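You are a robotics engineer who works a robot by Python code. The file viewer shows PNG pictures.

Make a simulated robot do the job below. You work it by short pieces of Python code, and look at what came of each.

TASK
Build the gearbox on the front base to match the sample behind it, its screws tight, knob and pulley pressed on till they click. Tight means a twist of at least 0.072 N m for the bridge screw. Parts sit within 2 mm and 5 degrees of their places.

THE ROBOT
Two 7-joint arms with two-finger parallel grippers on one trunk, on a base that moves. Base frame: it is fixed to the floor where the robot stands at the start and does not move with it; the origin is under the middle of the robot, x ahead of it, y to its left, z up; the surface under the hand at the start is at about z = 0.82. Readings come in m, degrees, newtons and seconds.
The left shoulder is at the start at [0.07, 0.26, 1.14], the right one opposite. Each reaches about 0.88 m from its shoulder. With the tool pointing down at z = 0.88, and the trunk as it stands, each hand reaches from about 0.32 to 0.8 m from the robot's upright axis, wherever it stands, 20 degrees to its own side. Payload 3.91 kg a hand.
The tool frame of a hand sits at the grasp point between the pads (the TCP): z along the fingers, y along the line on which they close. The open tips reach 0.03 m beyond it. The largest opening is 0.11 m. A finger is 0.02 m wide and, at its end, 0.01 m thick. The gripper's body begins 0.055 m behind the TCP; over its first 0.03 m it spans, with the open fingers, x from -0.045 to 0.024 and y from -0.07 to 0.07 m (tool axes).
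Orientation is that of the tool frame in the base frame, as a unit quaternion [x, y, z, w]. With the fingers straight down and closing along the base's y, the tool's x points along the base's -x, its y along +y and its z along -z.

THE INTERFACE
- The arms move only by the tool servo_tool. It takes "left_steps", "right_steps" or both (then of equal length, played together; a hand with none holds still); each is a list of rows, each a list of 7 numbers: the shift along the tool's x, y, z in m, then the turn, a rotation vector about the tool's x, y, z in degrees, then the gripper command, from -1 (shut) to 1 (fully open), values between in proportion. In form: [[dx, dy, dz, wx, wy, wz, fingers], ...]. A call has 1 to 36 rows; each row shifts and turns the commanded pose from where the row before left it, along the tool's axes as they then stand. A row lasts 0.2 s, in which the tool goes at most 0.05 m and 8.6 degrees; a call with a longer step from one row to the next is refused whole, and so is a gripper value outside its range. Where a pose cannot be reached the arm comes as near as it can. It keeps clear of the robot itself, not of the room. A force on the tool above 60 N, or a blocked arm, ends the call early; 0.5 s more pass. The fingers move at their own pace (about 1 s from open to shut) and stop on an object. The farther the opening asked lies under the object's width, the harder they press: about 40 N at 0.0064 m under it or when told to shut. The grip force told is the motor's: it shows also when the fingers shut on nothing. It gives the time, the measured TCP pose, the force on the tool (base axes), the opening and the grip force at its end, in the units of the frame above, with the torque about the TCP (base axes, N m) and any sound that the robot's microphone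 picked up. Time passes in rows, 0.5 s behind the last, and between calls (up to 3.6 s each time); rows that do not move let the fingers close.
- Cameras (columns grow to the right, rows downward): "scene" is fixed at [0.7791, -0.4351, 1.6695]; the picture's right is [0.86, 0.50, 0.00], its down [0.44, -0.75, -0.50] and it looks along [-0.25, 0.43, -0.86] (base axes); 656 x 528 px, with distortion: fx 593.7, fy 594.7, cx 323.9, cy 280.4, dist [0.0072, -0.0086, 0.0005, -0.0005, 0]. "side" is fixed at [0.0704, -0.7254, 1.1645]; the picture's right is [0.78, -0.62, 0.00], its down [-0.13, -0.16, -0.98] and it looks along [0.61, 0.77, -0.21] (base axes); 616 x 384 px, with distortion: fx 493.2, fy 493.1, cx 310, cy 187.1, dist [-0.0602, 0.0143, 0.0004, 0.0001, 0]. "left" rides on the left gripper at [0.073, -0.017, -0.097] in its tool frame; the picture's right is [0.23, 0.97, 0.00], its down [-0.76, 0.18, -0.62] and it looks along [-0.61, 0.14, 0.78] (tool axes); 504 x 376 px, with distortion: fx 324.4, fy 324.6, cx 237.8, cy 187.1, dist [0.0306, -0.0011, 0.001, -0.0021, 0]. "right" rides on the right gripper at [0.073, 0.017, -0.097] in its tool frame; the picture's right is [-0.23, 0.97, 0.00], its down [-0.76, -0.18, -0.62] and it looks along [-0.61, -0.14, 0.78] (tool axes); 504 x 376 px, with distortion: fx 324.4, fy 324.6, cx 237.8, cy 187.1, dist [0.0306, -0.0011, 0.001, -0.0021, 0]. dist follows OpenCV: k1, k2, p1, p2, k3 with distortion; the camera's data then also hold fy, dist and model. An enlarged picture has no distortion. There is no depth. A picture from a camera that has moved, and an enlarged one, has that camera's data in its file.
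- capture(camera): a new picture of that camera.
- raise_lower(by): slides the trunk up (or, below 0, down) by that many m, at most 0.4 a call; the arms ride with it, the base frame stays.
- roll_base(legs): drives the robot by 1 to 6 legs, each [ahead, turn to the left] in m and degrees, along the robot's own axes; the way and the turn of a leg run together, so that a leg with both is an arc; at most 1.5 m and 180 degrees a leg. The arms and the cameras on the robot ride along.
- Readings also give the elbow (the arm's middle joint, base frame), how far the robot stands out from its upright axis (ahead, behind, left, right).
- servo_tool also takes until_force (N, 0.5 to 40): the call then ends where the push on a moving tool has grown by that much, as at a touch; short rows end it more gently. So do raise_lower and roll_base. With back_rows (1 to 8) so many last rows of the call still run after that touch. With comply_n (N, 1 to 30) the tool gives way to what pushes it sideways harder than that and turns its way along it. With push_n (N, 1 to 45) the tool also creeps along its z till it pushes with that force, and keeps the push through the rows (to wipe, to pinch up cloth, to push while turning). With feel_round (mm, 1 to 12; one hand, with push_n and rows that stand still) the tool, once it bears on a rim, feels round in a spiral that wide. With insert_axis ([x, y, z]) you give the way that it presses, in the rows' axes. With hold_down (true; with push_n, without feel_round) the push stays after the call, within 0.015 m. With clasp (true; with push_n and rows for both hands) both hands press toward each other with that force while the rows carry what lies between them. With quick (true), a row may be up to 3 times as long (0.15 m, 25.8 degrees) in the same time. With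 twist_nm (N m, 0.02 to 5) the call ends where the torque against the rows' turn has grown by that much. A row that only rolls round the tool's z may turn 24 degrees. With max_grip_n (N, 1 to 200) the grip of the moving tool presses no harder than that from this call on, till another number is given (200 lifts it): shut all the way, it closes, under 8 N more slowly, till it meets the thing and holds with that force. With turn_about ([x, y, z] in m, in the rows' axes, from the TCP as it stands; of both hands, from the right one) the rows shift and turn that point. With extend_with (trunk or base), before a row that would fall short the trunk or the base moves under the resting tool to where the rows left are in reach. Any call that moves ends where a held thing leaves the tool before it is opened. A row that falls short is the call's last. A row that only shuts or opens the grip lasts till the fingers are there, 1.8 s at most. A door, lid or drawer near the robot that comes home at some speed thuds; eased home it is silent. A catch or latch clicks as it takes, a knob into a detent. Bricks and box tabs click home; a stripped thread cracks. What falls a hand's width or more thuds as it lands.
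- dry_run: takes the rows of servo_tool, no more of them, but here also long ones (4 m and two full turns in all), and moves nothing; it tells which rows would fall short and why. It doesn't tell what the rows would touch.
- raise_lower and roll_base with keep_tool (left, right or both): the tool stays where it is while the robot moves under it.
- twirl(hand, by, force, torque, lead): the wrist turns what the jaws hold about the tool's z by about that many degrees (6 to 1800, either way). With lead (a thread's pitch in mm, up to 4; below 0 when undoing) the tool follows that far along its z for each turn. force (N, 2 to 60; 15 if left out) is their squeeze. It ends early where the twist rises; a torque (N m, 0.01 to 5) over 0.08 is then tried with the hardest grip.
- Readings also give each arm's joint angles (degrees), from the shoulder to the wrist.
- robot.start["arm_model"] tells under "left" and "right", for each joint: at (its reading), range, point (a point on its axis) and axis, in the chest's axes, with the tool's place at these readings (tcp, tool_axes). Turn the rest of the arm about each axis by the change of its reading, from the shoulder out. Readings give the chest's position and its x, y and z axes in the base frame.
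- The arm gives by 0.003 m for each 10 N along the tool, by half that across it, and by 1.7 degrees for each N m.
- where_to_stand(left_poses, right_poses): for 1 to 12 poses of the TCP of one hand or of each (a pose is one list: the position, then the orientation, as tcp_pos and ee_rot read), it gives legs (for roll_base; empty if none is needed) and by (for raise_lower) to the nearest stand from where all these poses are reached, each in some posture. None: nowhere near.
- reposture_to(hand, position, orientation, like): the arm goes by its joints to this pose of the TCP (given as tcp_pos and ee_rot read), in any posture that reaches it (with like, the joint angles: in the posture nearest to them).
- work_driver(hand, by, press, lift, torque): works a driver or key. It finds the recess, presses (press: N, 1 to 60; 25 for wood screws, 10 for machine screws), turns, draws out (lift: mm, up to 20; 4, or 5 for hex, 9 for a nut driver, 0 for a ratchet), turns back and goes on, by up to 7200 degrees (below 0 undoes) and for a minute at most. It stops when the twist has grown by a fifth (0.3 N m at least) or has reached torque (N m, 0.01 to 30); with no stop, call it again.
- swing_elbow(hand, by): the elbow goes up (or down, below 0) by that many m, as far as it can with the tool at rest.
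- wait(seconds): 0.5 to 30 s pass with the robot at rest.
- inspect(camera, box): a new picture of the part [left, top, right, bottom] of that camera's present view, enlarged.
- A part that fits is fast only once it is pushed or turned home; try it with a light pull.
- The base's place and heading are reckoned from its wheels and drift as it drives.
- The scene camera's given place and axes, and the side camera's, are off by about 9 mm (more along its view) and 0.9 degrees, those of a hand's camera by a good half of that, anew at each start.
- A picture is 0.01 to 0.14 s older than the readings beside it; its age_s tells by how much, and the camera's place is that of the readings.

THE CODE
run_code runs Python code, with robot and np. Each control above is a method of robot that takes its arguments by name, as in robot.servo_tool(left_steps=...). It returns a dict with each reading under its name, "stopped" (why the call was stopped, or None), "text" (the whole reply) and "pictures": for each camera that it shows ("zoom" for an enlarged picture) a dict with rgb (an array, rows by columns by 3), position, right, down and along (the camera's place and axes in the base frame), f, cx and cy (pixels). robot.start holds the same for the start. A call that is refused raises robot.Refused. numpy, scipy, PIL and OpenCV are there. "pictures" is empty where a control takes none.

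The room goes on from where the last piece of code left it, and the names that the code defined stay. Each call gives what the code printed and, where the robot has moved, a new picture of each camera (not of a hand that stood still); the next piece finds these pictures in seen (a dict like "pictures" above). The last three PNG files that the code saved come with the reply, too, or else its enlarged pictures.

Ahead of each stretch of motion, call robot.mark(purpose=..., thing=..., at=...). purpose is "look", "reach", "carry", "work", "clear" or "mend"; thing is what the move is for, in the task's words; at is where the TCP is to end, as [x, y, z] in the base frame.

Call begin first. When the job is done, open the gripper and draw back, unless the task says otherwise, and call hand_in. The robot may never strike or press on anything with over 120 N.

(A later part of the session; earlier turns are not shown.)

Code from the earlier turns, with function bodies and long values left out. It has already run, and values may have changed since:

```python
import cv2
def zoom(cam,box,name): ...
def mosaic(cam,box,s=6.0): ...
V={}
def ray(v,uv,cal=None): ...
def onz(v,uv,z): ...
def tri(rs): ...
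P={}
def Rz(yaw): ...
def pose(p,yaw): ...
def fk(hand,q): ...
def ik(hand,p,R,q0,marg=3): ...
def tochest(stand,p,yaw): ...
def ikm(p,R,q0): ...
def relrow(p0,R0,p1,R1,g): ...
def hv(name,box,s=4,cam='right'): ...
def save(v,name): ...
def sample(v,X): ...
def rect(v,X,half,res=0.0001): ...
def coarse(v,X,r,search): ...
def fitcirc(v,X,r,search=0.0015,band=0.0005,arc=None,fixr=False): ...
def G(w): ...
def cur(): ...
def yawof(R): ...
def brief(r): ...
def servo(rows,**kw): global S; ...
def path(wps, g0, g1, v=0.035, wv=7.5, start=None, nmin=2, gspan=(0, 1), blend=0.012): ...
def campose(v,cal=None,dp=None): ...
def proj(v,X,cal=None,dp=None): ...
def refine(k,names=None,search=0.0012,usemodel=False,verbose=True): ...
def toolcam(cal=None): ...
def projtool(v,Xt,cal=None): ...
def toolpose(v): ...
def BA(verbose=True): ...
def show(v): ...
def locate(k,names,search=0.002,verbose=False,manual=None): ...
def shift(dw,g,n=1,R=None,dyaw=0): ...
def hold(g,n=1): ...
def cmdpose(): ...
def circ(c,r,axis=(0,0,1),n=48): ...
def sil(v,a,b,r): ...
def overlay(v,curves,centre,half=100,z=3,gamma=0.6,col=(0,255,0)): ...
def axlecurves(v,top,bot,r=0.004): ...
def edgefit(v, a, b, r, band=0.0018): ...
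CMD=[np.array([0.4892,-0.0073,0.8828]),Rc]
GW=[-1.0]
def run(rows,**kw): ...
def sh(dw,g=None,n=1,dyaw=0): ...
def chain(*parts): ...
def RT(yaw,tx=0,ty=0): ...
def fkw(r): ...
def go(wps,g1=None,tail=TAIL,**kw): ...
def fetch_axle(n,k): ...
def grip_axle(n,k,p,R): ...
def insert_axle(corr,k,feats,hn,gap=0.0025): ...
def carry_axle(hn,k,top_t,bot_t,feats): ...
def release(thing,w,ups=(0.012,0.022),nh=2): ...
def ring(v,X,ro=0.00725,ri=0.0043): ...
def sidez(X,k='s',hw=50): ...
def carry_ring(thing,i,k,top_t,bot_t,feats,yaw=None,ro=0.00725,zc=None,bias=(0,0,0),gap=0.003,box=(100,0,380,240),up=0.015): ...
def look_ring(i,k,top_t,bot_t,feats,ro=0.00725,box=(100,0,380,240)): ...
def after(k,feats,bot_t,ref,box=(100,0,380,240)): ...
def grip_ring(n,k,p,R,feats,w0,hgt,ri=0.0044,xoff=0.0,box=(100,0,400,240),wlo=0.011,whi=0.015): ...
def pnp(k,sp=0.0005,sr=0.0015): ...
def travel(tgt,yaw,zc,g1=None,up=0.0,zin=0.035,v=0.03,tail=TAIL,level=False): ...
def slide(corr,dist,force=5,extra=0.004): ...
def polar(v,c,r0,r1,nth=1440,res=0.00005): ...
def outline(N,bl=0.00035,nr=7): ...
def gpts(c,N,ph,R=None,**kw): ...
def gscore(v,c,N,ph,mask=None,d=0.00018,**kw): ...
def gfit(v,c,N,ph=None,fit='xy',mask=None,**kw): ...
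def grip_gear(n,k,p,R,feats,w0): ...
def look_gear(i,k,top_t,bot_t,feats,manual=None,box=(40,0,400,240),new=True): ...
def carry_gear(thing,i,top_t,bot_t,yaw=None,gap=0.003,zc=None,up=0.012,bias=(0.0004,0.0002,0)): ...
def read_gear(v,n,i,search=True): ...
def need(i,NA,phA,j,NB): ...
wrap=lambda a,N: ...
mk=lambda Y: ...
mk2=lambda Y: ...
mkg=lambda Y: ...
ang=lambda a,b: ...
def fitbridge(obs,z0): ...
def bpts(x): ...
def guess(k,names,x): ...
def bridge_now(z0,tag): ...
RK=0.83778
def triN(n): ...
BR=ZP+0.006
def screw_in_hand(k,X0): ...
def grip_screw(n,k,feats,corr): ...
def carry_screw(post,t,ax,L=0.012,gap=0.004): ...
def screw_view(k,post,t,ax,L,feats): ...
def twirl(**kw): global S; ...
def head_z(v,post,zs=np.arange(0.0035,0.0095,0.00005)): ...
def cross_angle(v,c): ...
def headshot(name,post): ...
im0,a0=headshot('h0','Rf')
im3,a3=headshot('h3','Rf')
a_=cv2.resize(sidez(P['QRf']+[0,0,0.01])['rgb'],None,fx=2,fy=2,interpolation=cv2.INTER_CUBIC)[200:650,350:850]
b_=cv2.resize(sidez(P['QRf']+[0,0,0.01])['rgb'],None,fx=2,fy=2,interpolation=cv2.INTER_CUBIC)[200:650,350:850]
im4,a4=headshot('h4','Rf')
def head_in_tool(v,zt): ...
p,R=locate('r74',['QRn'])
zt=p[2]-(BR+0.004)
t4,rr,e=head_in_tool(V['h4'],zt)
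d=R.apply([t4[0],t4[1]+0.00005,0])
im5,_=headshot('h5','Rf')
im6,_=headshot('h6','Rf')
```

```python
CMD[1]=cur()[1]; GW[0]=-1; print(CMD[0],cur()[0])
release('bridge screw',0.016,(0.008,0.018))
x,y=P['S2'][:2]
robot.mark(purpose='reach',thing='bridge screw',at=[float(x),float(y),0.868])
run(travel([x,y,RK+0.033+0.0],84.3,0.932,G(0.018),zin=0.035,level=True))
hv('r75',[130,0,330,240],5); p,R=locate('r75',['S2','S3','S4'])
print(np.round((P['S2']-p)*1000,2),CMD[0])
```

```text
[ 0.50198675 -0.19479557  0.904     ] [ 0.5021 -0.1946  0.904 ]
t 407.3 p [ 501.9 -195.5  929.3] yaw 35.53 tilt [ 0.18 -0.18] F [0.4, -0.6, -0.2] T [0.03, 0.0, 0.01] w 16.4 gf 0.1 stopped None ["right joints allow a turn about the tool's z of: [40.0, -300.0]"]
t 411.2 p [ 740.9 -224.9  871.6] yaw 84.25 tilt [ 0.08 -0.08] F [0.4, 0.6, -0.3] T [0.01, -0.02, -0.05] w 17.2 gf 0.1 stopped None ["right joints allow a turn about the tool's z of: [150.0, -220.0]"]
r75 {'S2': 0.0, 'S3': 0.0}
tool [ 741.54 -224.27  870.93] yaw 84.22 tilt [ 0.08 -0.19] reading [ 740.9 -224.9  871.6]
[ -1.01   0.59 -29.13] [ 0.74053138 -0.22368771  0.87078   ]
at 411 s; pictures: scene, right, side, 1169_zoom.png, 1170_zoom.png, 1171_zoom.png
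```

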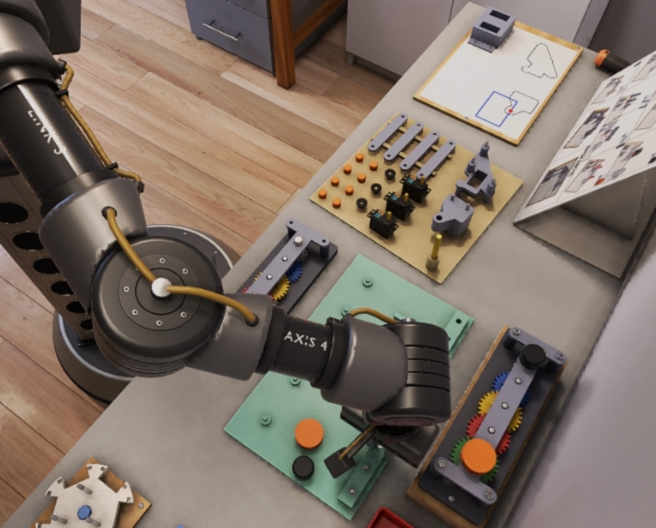

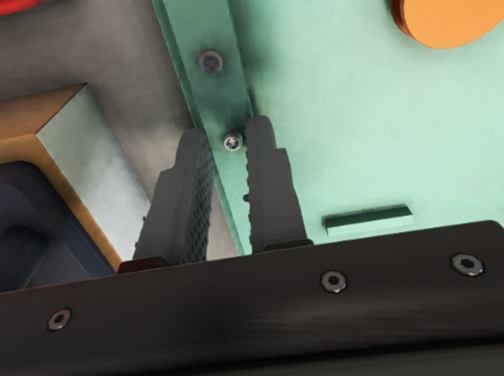

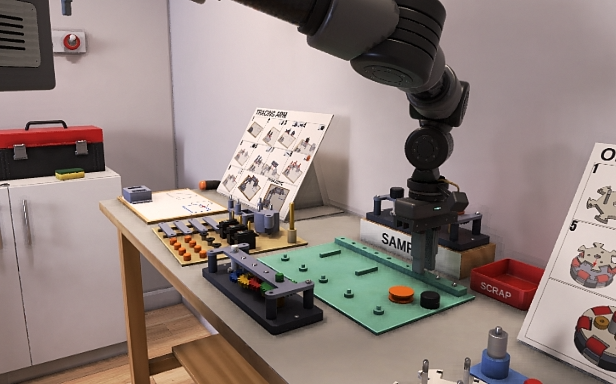

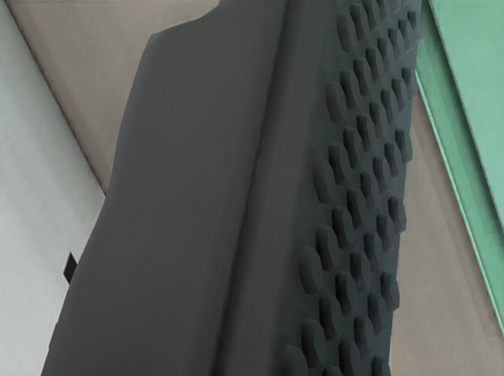

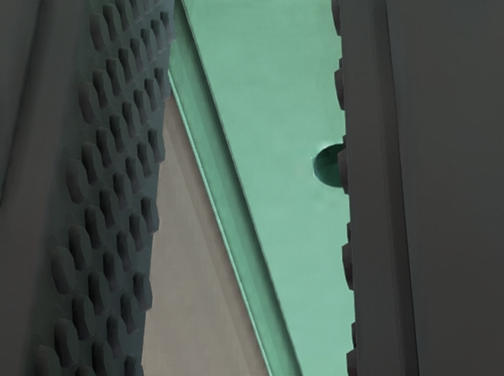

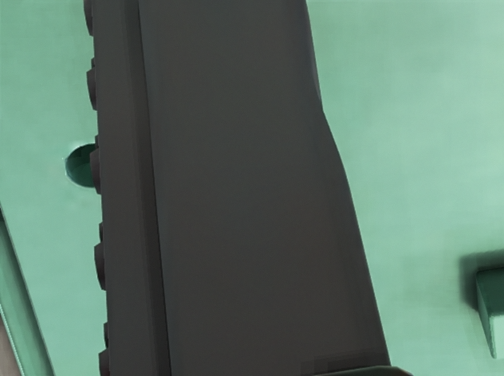

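```python
run(sh([-0.0008,0.0004,-0.0015],G(0.016))+sh([0,0,-0.005],G(0.016),7),until_force=2.5)
hv('r76',[170,20,290,190],5); p,R=locate('r76',['S2','S3'])
print(np.round((P['S2']-p)*1000,2),CMD[0])
```

```text
t 413.0 p [ 739.1 -223.   867.2] yaw 84.25 tilt [-0.01 -0.16] F [-0.4, -0.2, -0.1] T [0.01, 0.05, 0.03] w 16.4 gf 0.4 stopped stopped in row 6 (right hand): the force on the tool changed by as much as was asked; the commanded pose now lies on the row's line, as far along as the tool got ["right joints allow a turn about the tool's z of: [150.0, -220.0]", "stopped in row 6 (right hand): the force on the tool changed by as much as was asked; the commanded pose now lies on the row's line, as far along as the tool got"]
r76 {'S2': 0.1, 'S3': 0.2}
tool [ 740.71 -223.71  867.96] yaw 84.22 tilt [-0.09 -0.21] reading [ 739.1 -223.   867.2]
[-1.800e-01  2.000e-02 -2.616e+01] [ 0.73973138 -0.22328771  0.8672    ]
at 413 s; pictures: scene, right, side, 1177_zoom.png, 1178_zoom.png, 1179_zoom.png
```

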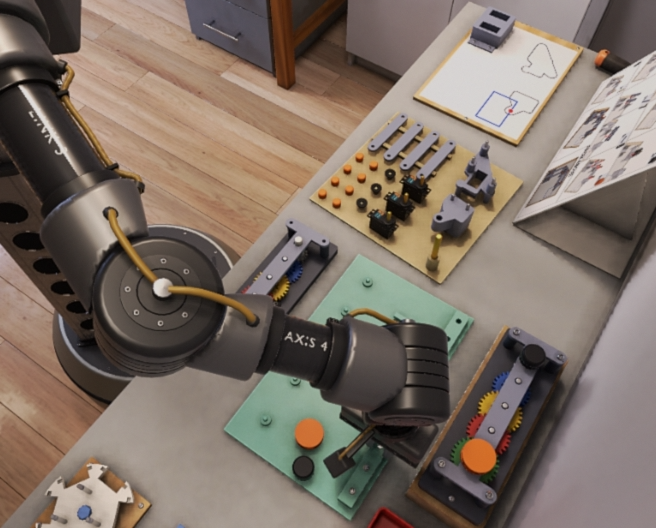

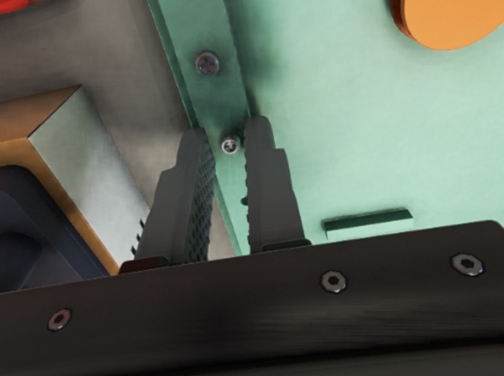

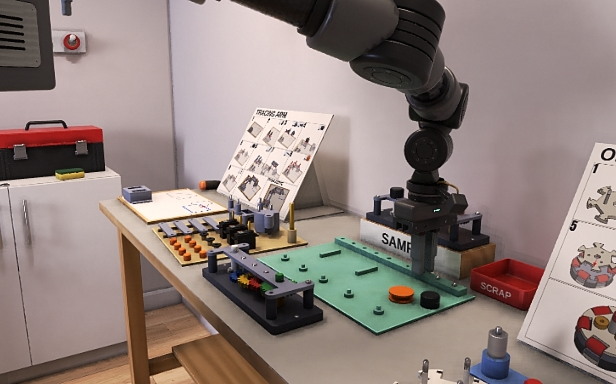

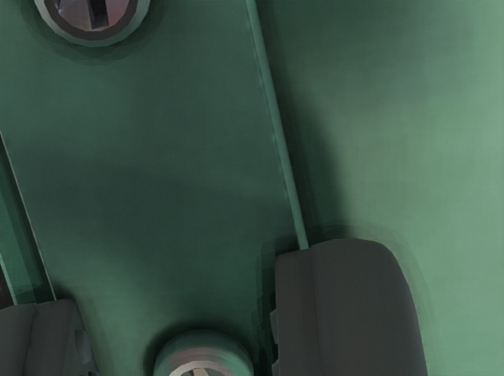

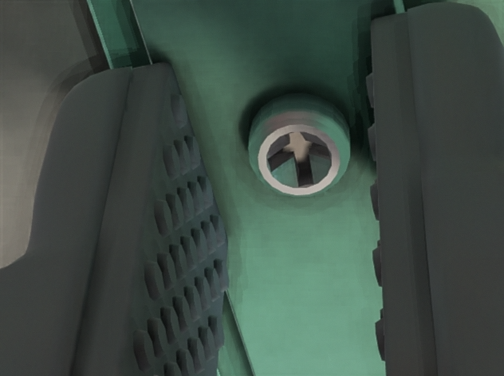

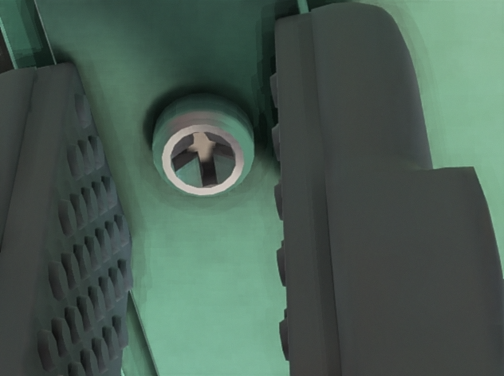

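```python
CMD[0][2]=0.8679
t,ax=grip_screw('S2','r77',['S3'],(-0.0001,0.0))
print(t,ax)
```

```text
t 414.0 p [ 740.9 -223.2  868.9] yaw 84.25 tilt [-0.01 -0.16] F [-0.2, 0.1, -1.1] T [0.0, 0.0, 0.05] w 7.7 gf 40.1 stopped None ["right joints allow a turn about the tool's z of: [150.0, -220.0]"]
r77 {'S3': 0.1}
tool [ 740.74 -223.05  868.61] yaw 84.16 tilt [-0.08 -0.23] reading [ 740.9 -223.2  868.9]
head top in tool [ 0.24 -0.2  26.81] 3.61 0.016
[ 0.00024003 -0.00019909  0.0268149 ] [-0.0041468  -0.00104742  0.99999085]
at 414 s; pictures: scene, right, side, 1185_zoom.png, 1186_zoom.png, 1187_zoom.png
```

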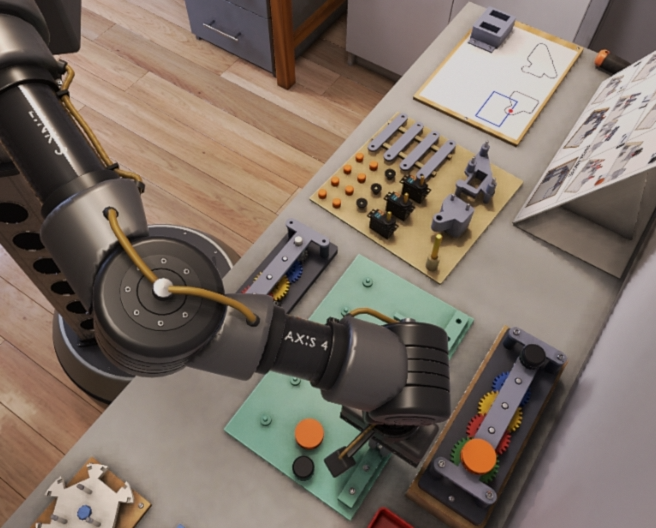

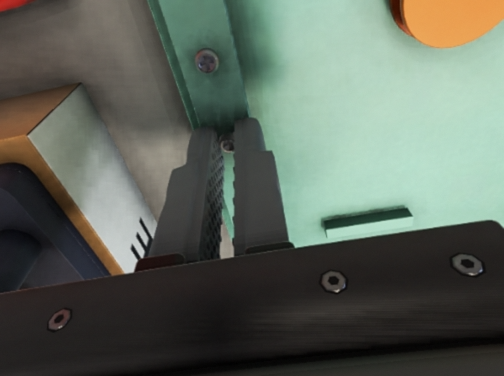

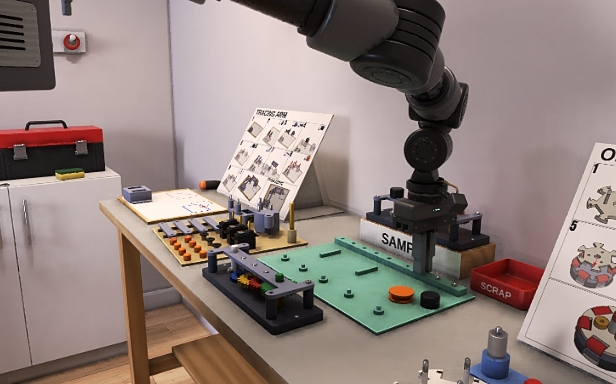

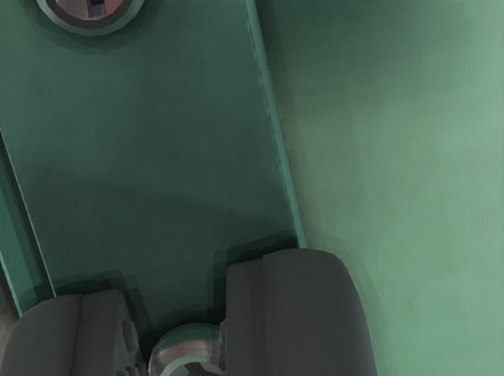

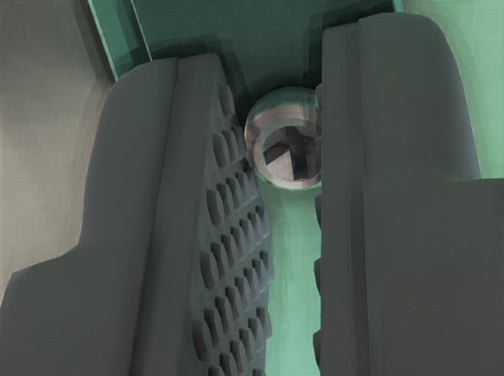

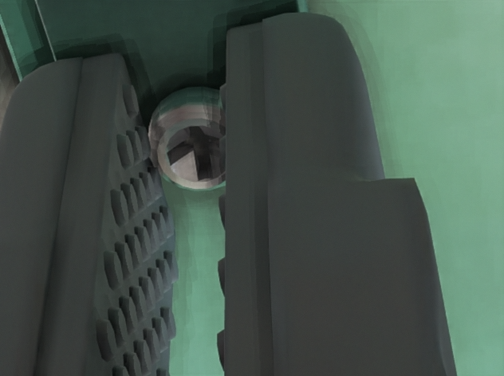

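```python
carry_screw('Ln',t,ax)
hv('r78',[120,0,400,240],5); sidez(P['QLn']+[0,0,0.01])
```

```text
t 419.2 p [458.8  21.1 918.5] yaw 84.25 tilt [-0.01 -0.16] F [0.0, -0.4, -0.1] T [0.03, 0.01, 0.0] w 7.7 gf 40.3 stopped None ["right joints allow a turn about the tool's z of: [50.0, -300.0]"]
at 419 s; pictures: scene, right, side, 1204_zoom.png, 1205_zoom.png, 1206_zoom.png
```

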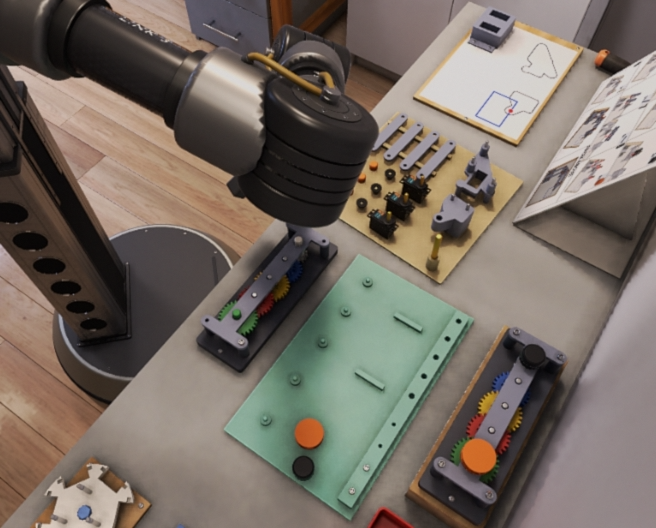

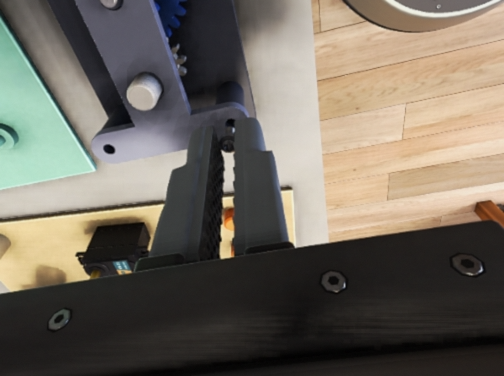

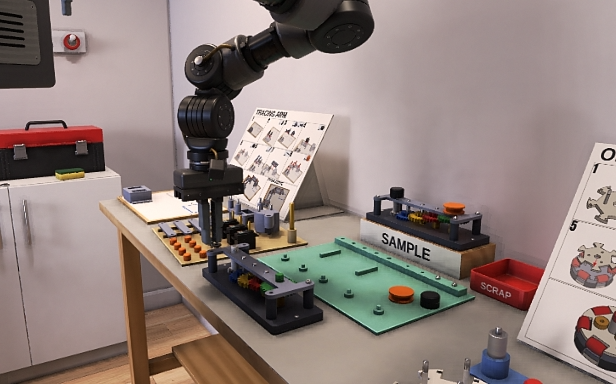

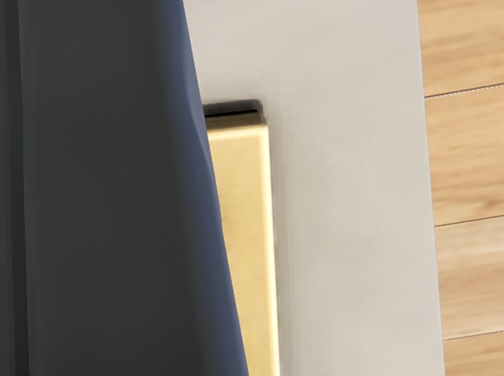

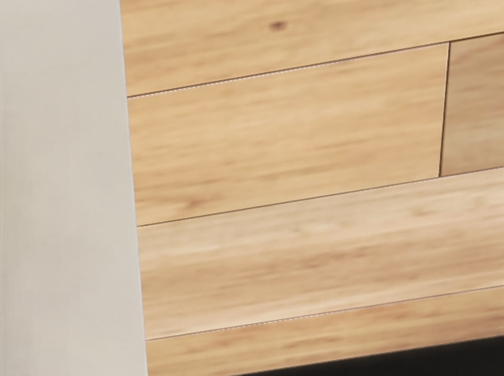

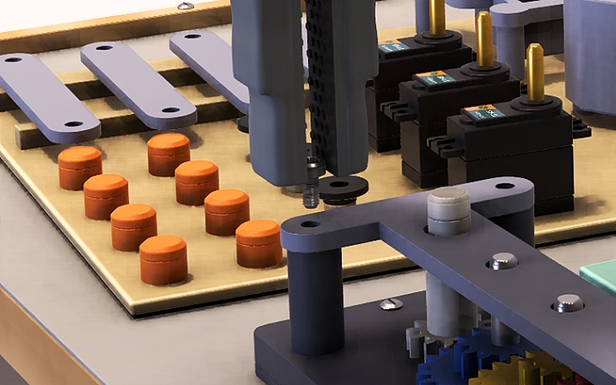

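```python
hv('r78',[80,0,330,240],5)
for n in ('QLn','QLf'):
    X,rr,e=fitcirc(V['s'],P[n],0.003,0.0015); print(n,np.round((X-P[n])*1000,2),rr,e)
p,R,e=screw_view('r78','Ln',t,ax,0.011,['QLf','QLn'])
```

```text
QLn [-0.98 -0.41  0.  ] 0.0028697901138049734 0.09887263045916346
QLf [-1.03 -0.26  0.  ] 0.002970266302466852 0.05390312117303122
r78 {'QLf': 0.2, 'QLn': 0.4}
tool [460.68  22.17 918.94] yaw 84.16 tilt [-0.02 -0.18] reading [458.8  21.1 918.5]
head top in tool [ 0.22 -0.23 26.81] 3.61 0.021
cmd [459.95  22.33 919.87] tip-post [0.91 0.03 4.06] side lateral [-0.88 -0.77]
at 419 s; pictures: z1.png
```

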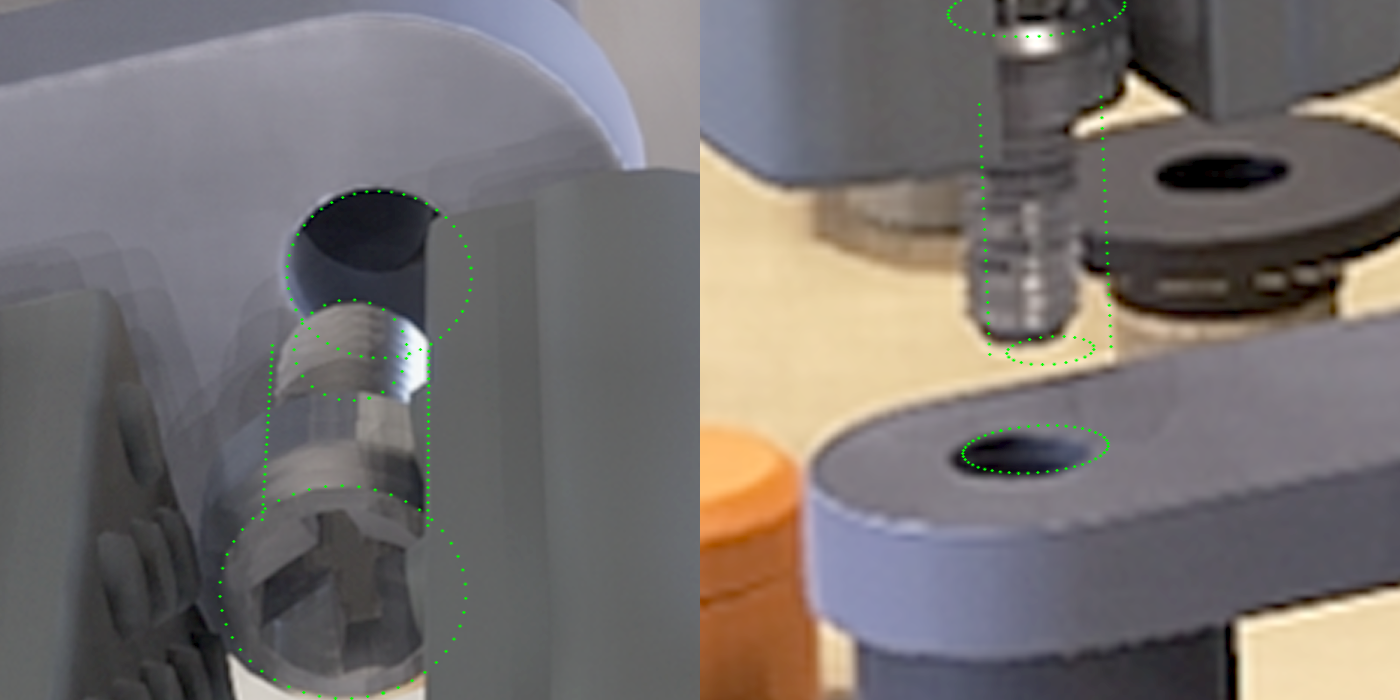

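```python
V['sc79']=mosaic('scene',[195,220,345,375],6); V['sd79']=mosaic('side',[196,232,326,338],6)
for k,ns in (('sd79',['QLn','QLf','QRn']),('sc79',['QLf','QRn'])):
    for n in ns:
        X,rr,e=fitcirc(V[k],P[n],0.003,0.0015); print(k,n,np.round((X-P[n])*1000,2),round(rr*1000,2),round(e,3))
im=[]
for k in ('sd79','sc79'):
    row=[]
    for n in ('Ln','Lf','Rn','Rf'):
        Pn=P['P'+n]
        row.append(overlay(V[k],[circ(P['Q'+n],0.003),circ(Pn+[0,0,0.006],0.009)]+sil(V[k],Pn-[0,0,0.03],Pn,0.007),Pn,70,3))
    im.append(np.hstack(row))
save(np.vstack(im),'z1.png')
```

```text
sd79 QLn [-0.98 -0.16  0.  ] 2.85 0.063
sd79 QLf [-1.08 -0.28  0.  ] 2.93 0.083
sd79 QRn [-0.03 -0.35  0.  ] 2.99 0.045
sc79 QLf [-0.91 -0.03  0.  ] 2.97 0.03
sc79 QRn [-0.01 -0.41  0.  ] 2.97 0.022
at 419 s; pictures: z1.png
```

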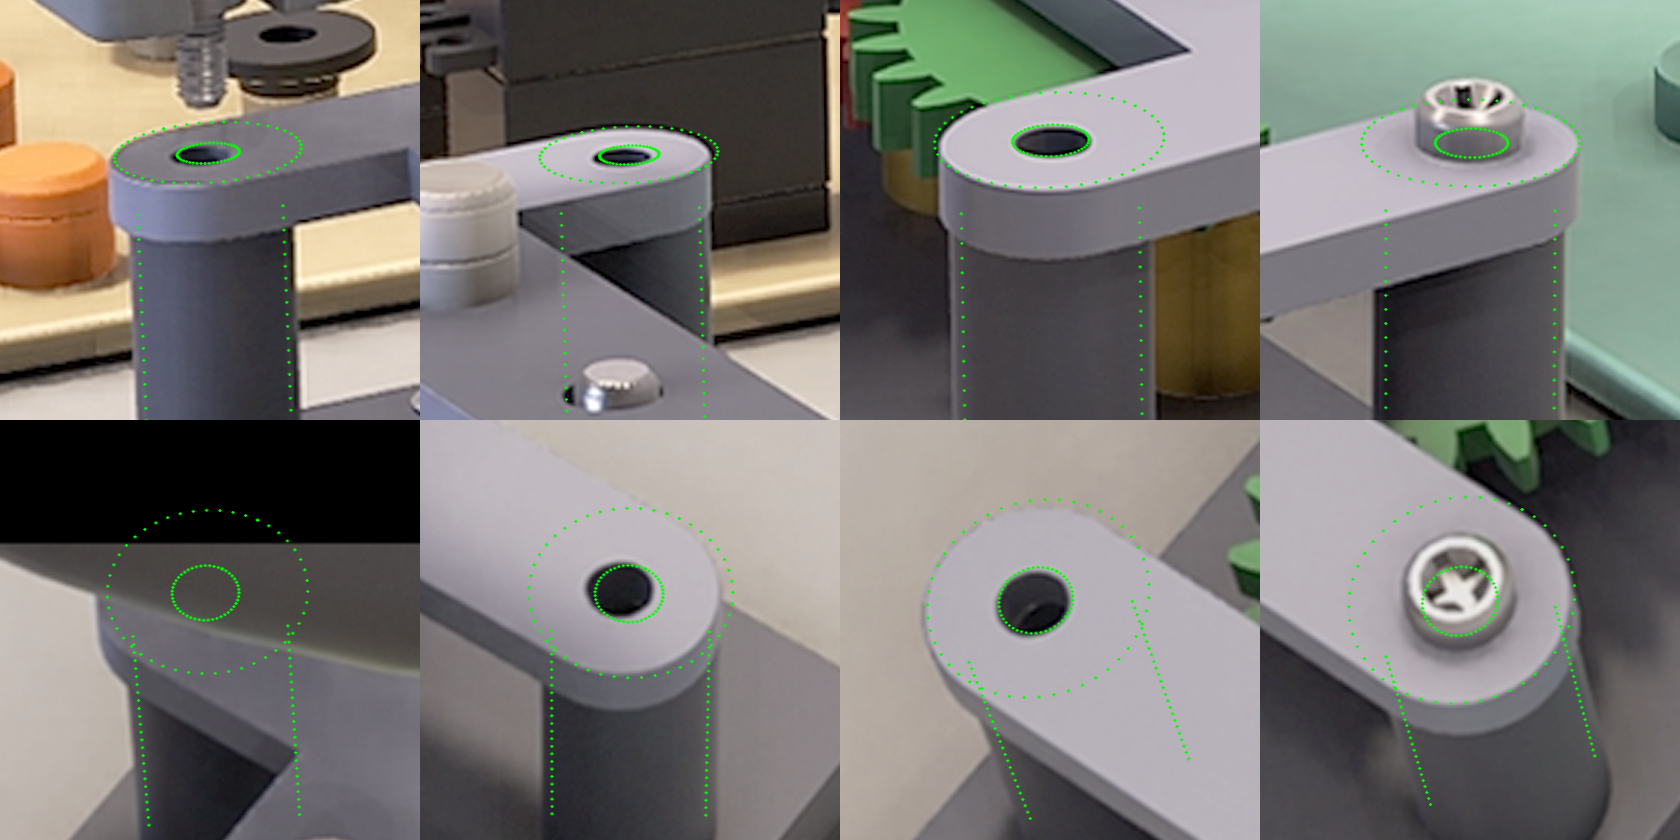

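```python
Qold={n:P[n].copy() for n in ('QLn','QLf','QRn','QRf')}
P['QLn']=Qold['QLn']+[-0.00095,-0.00033,0]; P['QLf']=Qold['QLf']+[-0.00093,-0.00005,0]; P['QRn']=Qold['QRn']+[0,-0.00038,0]
p,R,e=screw_view('r78','Ln',t,ax,0.011,['QLf','QLn'])
print('hole-post',np.round((P['QLn']-P['PLn'])*1000,2))
```

```text
r78 {'QLf': 0.3, 'QLn': 0.2}
tool [459.74  21.98 918.77] yaw 84.29 tilt [ 0.02 -0.19] reading [458.8  21.1 918.5]
head top in tool [ 0.21 -0.22 26.81] 3.61 0.02
cmd [459.95  22.33 919.87] tip-post [ 0.01 -0.17  3.9 ] side lateral [-0.17 -0.4 ]
hole-post [-1.04 -0.54  5.99]
at 419 s; pictures: z1.png
```

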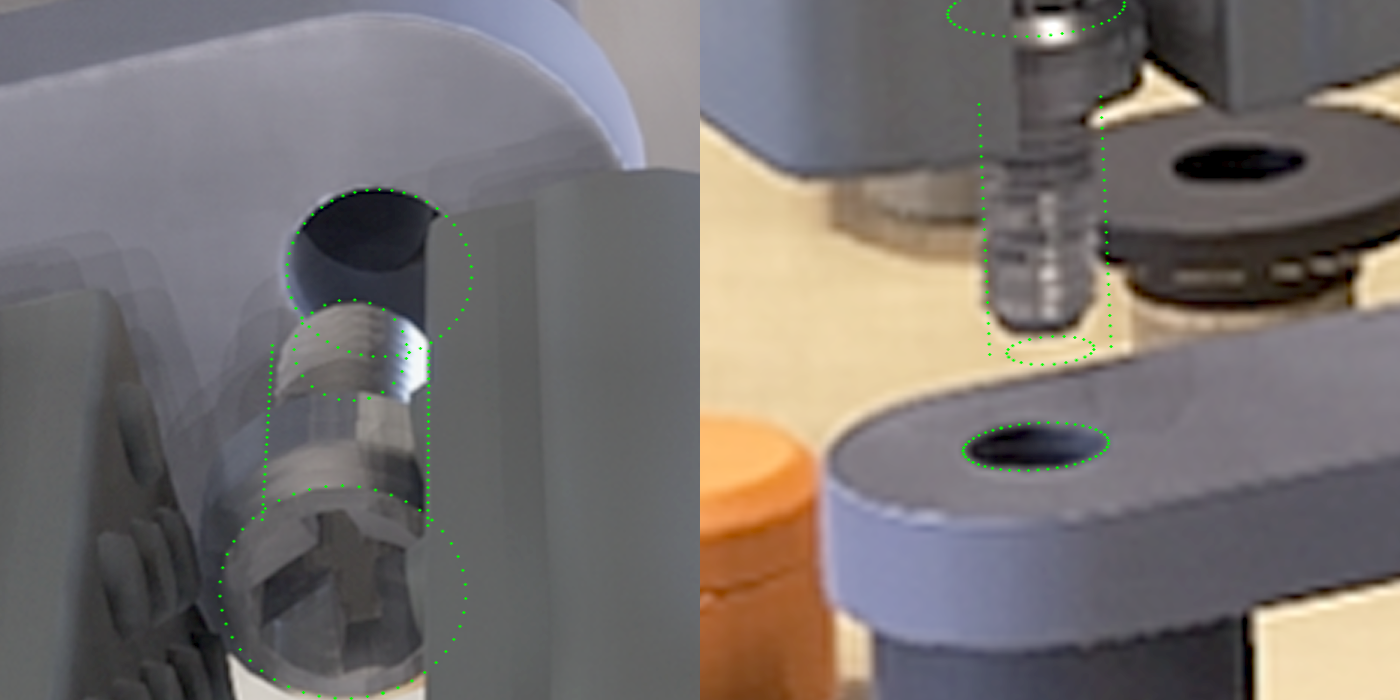

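```python
run(sh([-0.0004,-0.0002,-0.004],-1,2)+sh([0,0,-0.0045],-1,3)+sh([0.0005,0.0003,-0.0015],-1,2)+sh([0,0,-0.007],-1,7),until_force=3)
hv('r80',[80,0,330,240],5); sidez(P['QLn']+[0,0,0.01])
for n in ('QLf',):
    X,rr,e=fitcirc(V['s'],P[n],0.003,0.0015); print(n,np.round((X-P[n])*1000,2),rr,e)
p,R,e=screw_view('r80','Ln',t,ax,0.010,['QLf'])
```

```text
t 421.9 p [459.   21.7 907.8] yaw 84.25 tilt [-0.01 -0.16] F [-0.5, -0.7, 0.7] T [0.01, 0.01, 0.0] w 8.0 gf 40.0 stopped stopped in row 11 (right hand): the force on the tool changed by as much as was asked; the commanded pose now lies on the row's line, as far along as the tool got ["right joints allow a turn about the tool's z of: [50.0, -290.0]", "stopped in row 11 (right hand): the force on the tool changed by as much as was asked; the commanded pose now lies on the row's line, as far along as the tool got"]
QLf [-0.   -0.36  0.  ] 0.0029449662306039667 0.06701774331669938
r80 {'QLf': 0.2}
tool [459.63  22.33 907.76] yaw 84.23 tilt [ 0.04 -0.34] reading [459.   21.7 907.8]
head top in tool [ 0.3  -0.1  26.82] 3.6 0.022
cmd [460.05  22.43 907.8 ] tip-post [-0.1   0.07 -6.11] side lateral [0.03 0.73]
at 422 s; pictures: scene, right, side, z1.png
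```

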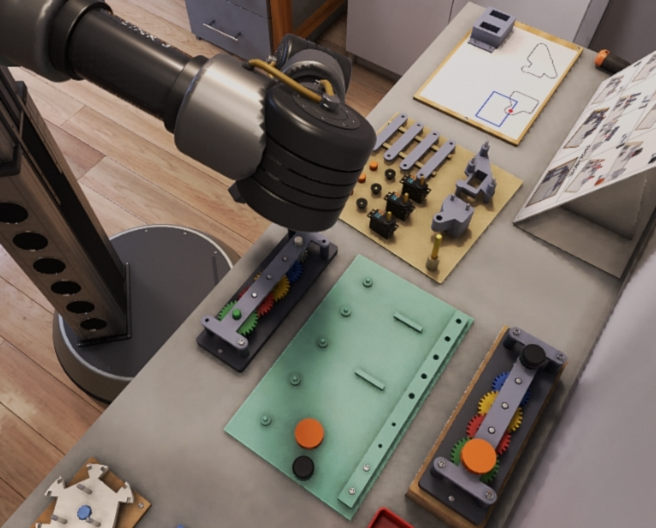

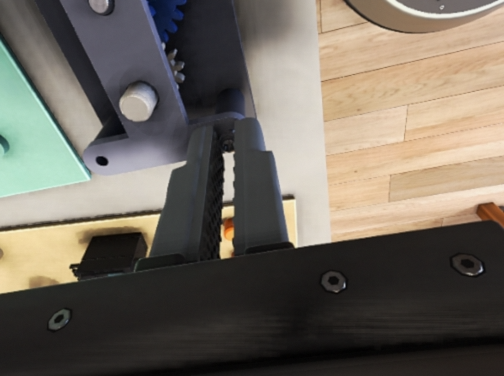

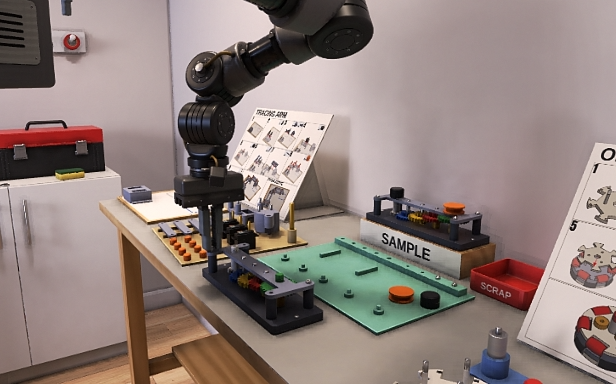

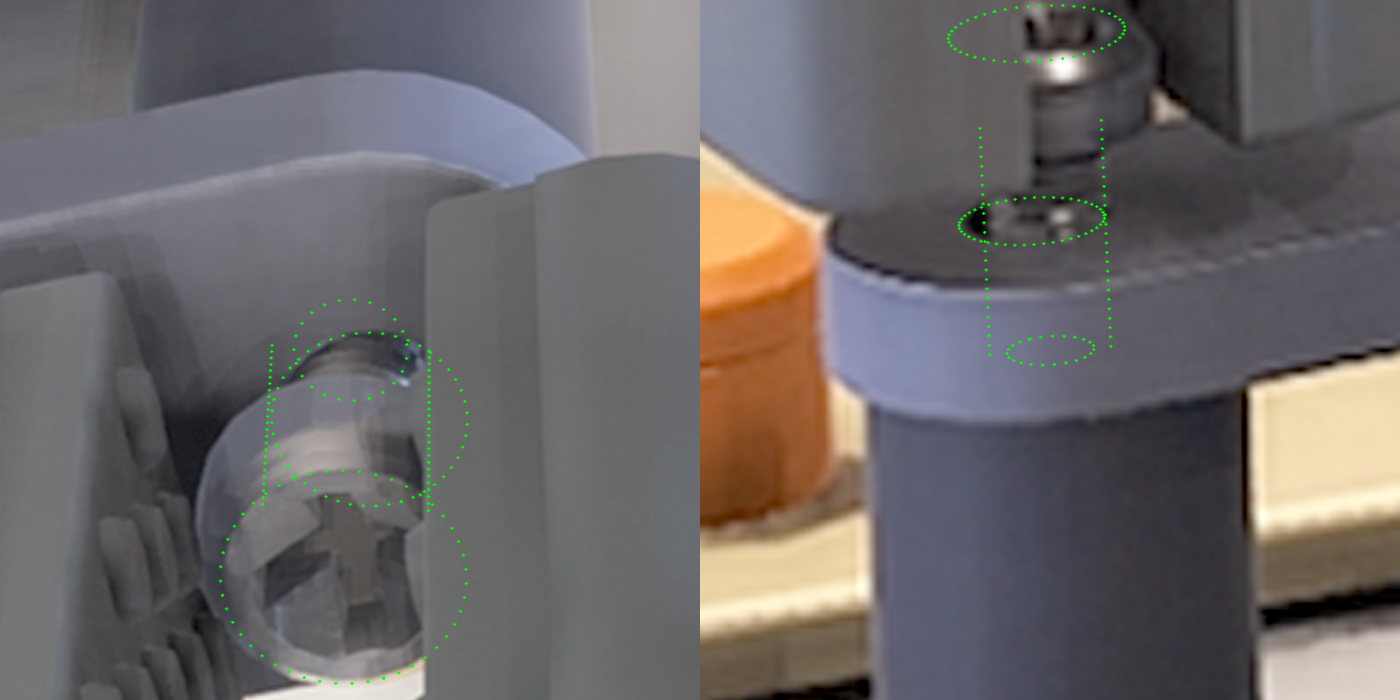

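```python
robot.mark(purpose='work',thing='bridge screw',at=[0.4599,0.0218,0.904])
r=twirl(by=900,lead=0.72,force=40,torque=0.1)
print(r['text'][-600:])
sidez(P['QLn']+[0,0,0.005]); 
```

```text
t 474.5 p [460.3  21.5 906. ] yaw 83.68 tilt [-0.58 -0.21] F [0.3, 0.5, 0.1] T [-0.01, -0.01, 0.01] w 14.7 gf 0.1 stopped None ['fingers rolled: 900.0', 'strokes: 6']
{'stopped': None, 'fingers rolled': 900.0, 'strokes': 6} [61.0, 44.4, -88.3, 120.3, -83.7, -26.7, 119.7]
rot: [-0.667, 0.745, 0.002, -0.005]
right_contact_force: [0.3, 0.5, 0.1]
right_mean force: [-0.1, 0.31, 0.12]
right_ft_torque: [-0.01, -0.01, 0.01]
right_gripper_width: 0.0147
right_grip_force: 0.1
right_joint angles: [61.0, 44.4, -88.3, 120.3, -83.7, -26.7, 119.7]
right_elbow: [0.5722, -0.184, 1.2019]
trunk travel left (down, up): [-0.852, 0.088]
robot x, y, heading: [-0.0016, -0.0031, 39.2]
stands out: [0.621, 0.284, 0.401, 0.569]
chest position: [0.0001, 0.0001, 1.3438]
chest axes: [[0.7729, 0.6346, -0.0002], [-0.6346, 0.7729, 0.0001], [0.0002, 0.0001, 1.0]]
fingers rolled: 900.0
strokes: 6
at 475 s; pictures: scene, right, side, 1244_zoom.png
```

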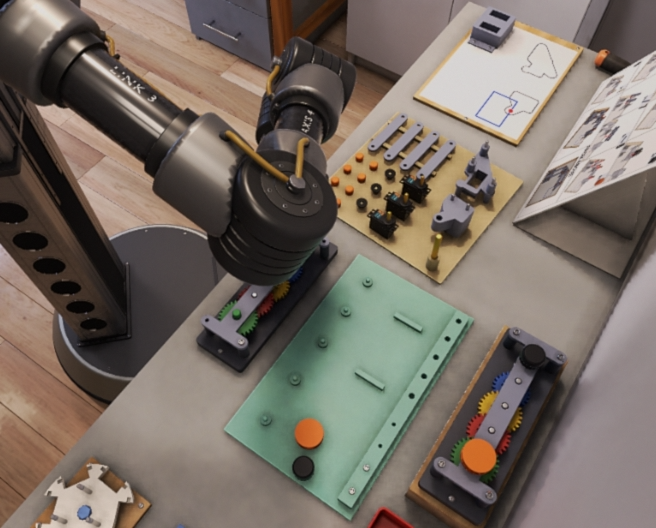

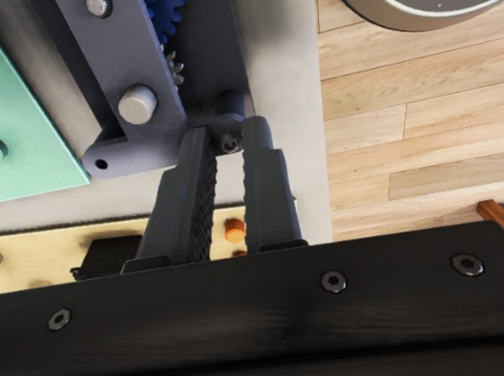

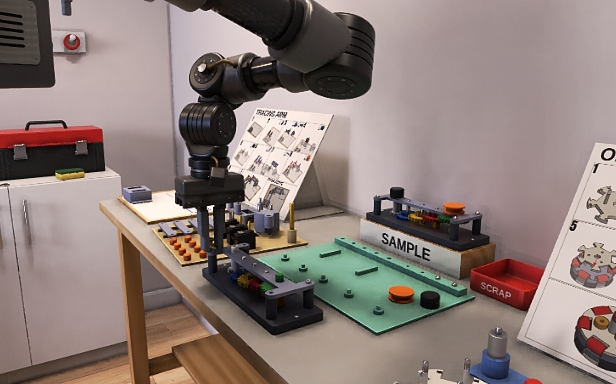

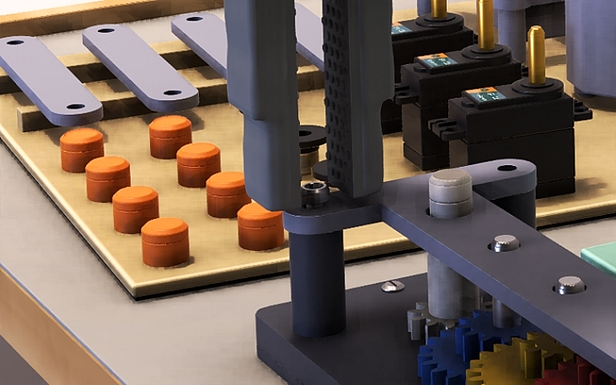

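```python
def screwstate(k,post,feats,zs=(0.004,0.006)):
    sidez(P['Q'+post]+[0,0,0.005])
    for n in feats:
        X,rr,e=fitcirc(V['s'],P[n],0.003,0.0015); print(n,np.round((X-P[n])*1000,2),round(rr*1000,2),round(e,3))
    z,sc=head_z(V['s'],post); print('head top over bridge (side)',round(z*1000,2),round(sc,2))
    c=P['P'+post]+[0,0,0.006]
    ims=[overlay(V['s'],[circ(c+[0,0,z],0.00363),circ(c+[0,0,z-0.004],0.0045)],c,50,7)]
    if k:
        hv(k,[80,0,330,240],5); p,R=locate(k,feats); z2,sc=head_z(V[k],post); print('hand',round(z2*1000,2),round(sc,2))
        ims.append(overlay(V[k],[circ(c+[0,0,z],0.00363),circ(c+[0,0,z-0.004],0.0045)],c,116.7,3))
    save(np.hstack(ims),'z1.png')
screwstate('r81','Ln',['QLf'])
```

```text
QLf [ 0.14 -0.16  0.  ] 2.98 0.076
head top over bridge (side) 6.1 6.13
r81 {'QLf': 0.1}
tool [460.23  22.27 906.25] yaw 83.65 tilt [-0.55 -0.17] reading [460.3  21.5 906. ]
hand 6.45 5.92
at 475 s; pictures: z1.png
```

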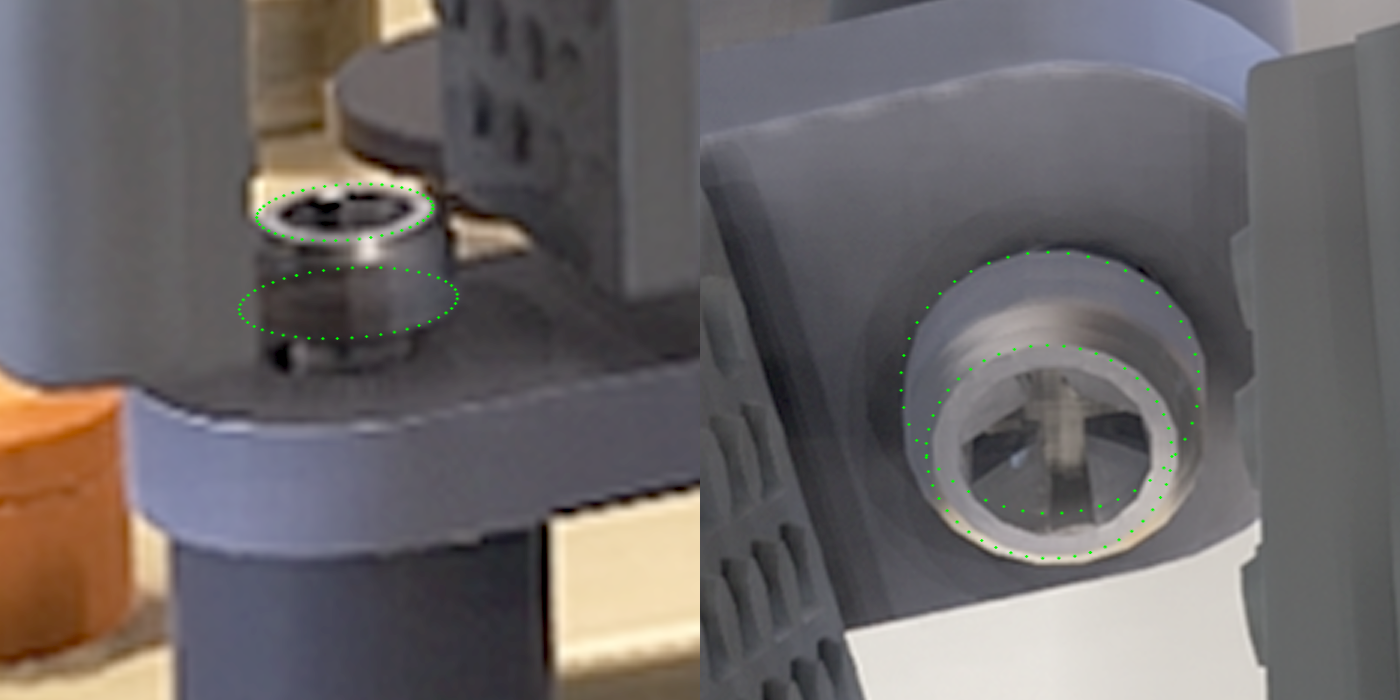

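```python
r=twirl(by=1200,lead=0.62,force=40,torque=0.1)
print(r['text'][:500])
screwstate('r82','Ln',['QLf'])
```

```text
t 543.6 p [460.7  22.1 904.4] yaw -144.61 tilt [-1.45 -0.34] F [-0.3, 0.4, 0.1] T [0.02, 0.05, 0.01] w 14.5 gf 0.1 stopped the twist at the wrist rose to the torque asked for ['fingers rolled: 933.0', 'strokes: 8', 'stopped: the twist at the wrist rose to the torque asked for']
{'stopped': 'the twist at the wrist rose to the torque asked for', 'fingers rolled': 933.0, 'strokes': 8} [60.3, 44.6, -87.5, 119.3, -83.5, -25.9, -13.4]
time: 543.6
left_tcp_pos: [0.3213, 0.5027, 1.3395]
left_ee_rot: [-0.336, 0.942, 0.0, -0.002]
left_contact_force: [0.6, 1.0, 0.9]
left_mean force: [0.01, -0.34, 0.27]
left_ft_torque: [-0.02, -0.01, -0.01]
left_gripper_width: 0.1103
left_grip_force: 0.0
left_joint angles: [132.1, 13.1, -119.6, 76.5, -84.3, 43.7, 144.4]
left_elbow: [0.0739, 0.4747, 1.5838]
right_tcp_pos: [0.4607, 0.0221, 0.9044]
right_ee_rot: [0.953, 0.304, -0.013, -0.001]
right_contact_force: [-0.3, 0.4, 0.1]
right_mean force: [-0
QLf [ 0.09 -0.17  0.  ] 3.01 0.076
head top over bridge (side) 4.15 3.88
r82 {'QLf': 0.0}
tool [460.38  21.67 904.55] yaw -144.51 tilt [-1.47 -0.36] reading [460.7  22.1 904.4]
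hand 3.55 2.28
at 544 s; pictures: scene, right, side, z1.png
```

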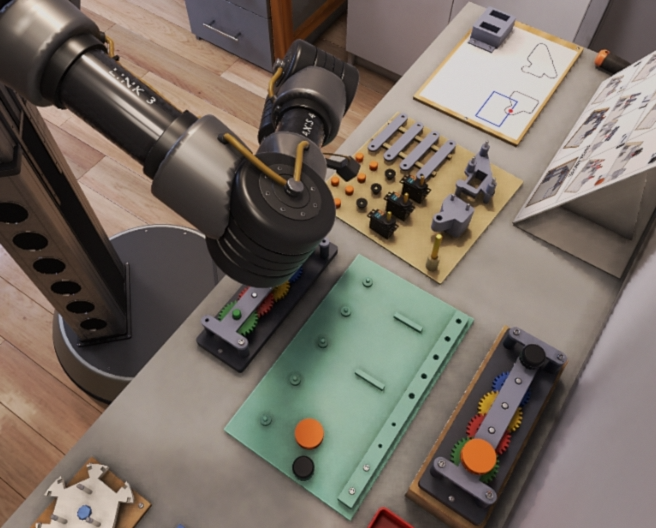

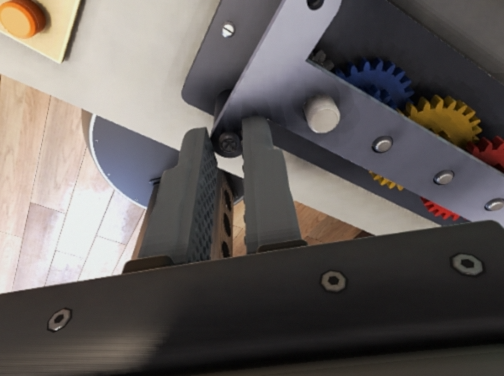

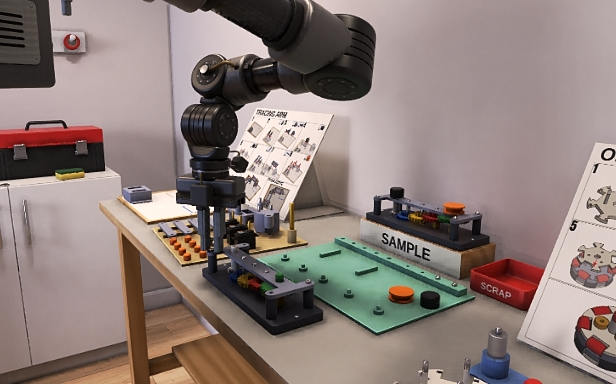

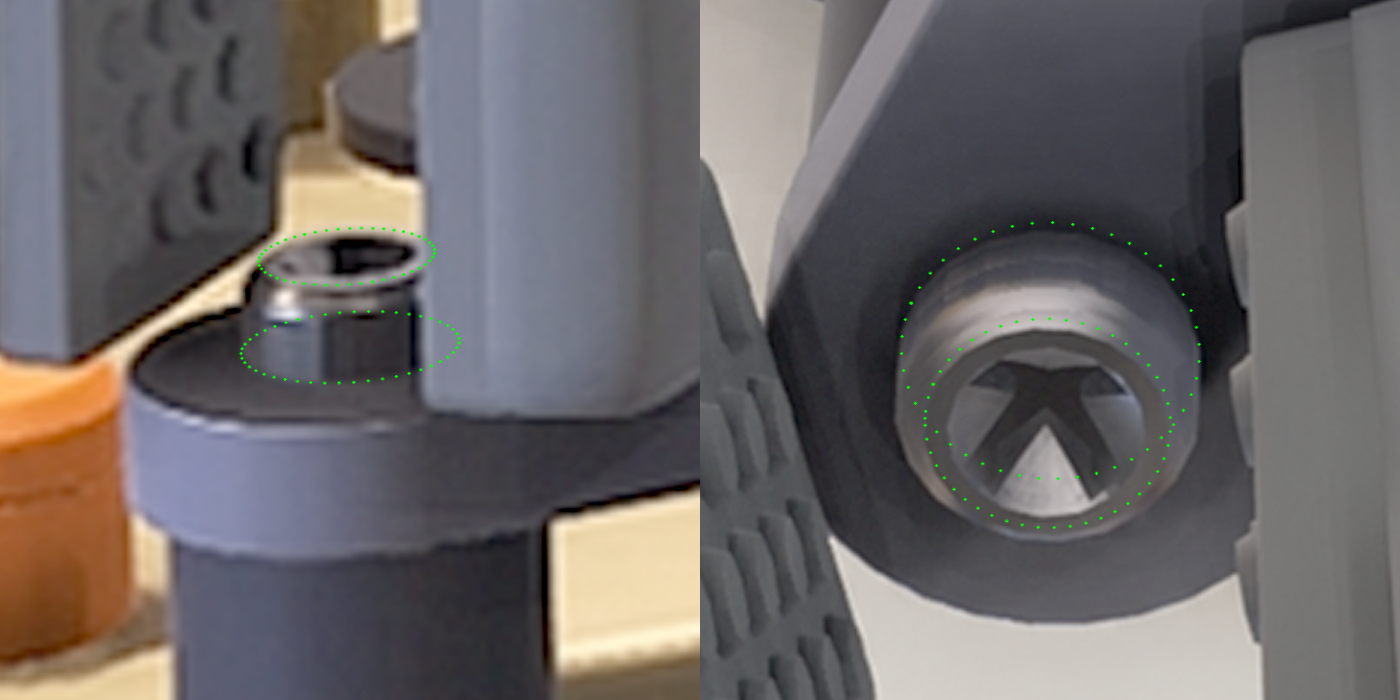

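```python
CMD[0],CMD[1]=cur(); CMD[0]=np.array([0.4604,0.0219,0.9045]); GW[0]=G(0.015)
x,y=P['S3'][:2]
robot.mark(purpose='reach',thing='bridge screw',at=[float(x),float(y),0.868])
rows=travel([x-0.0005,y+0.0003,RK+0.033],84.3,0.935,G(0.018),up=0.018,zin=0.035,level=True)
print(len(rows)); d=robot.dry_run(right_steps=rows[:36]); print(d['text'][:400])
```

```text
28
every row is in reach
at 544 s; pictures: scene, side
```

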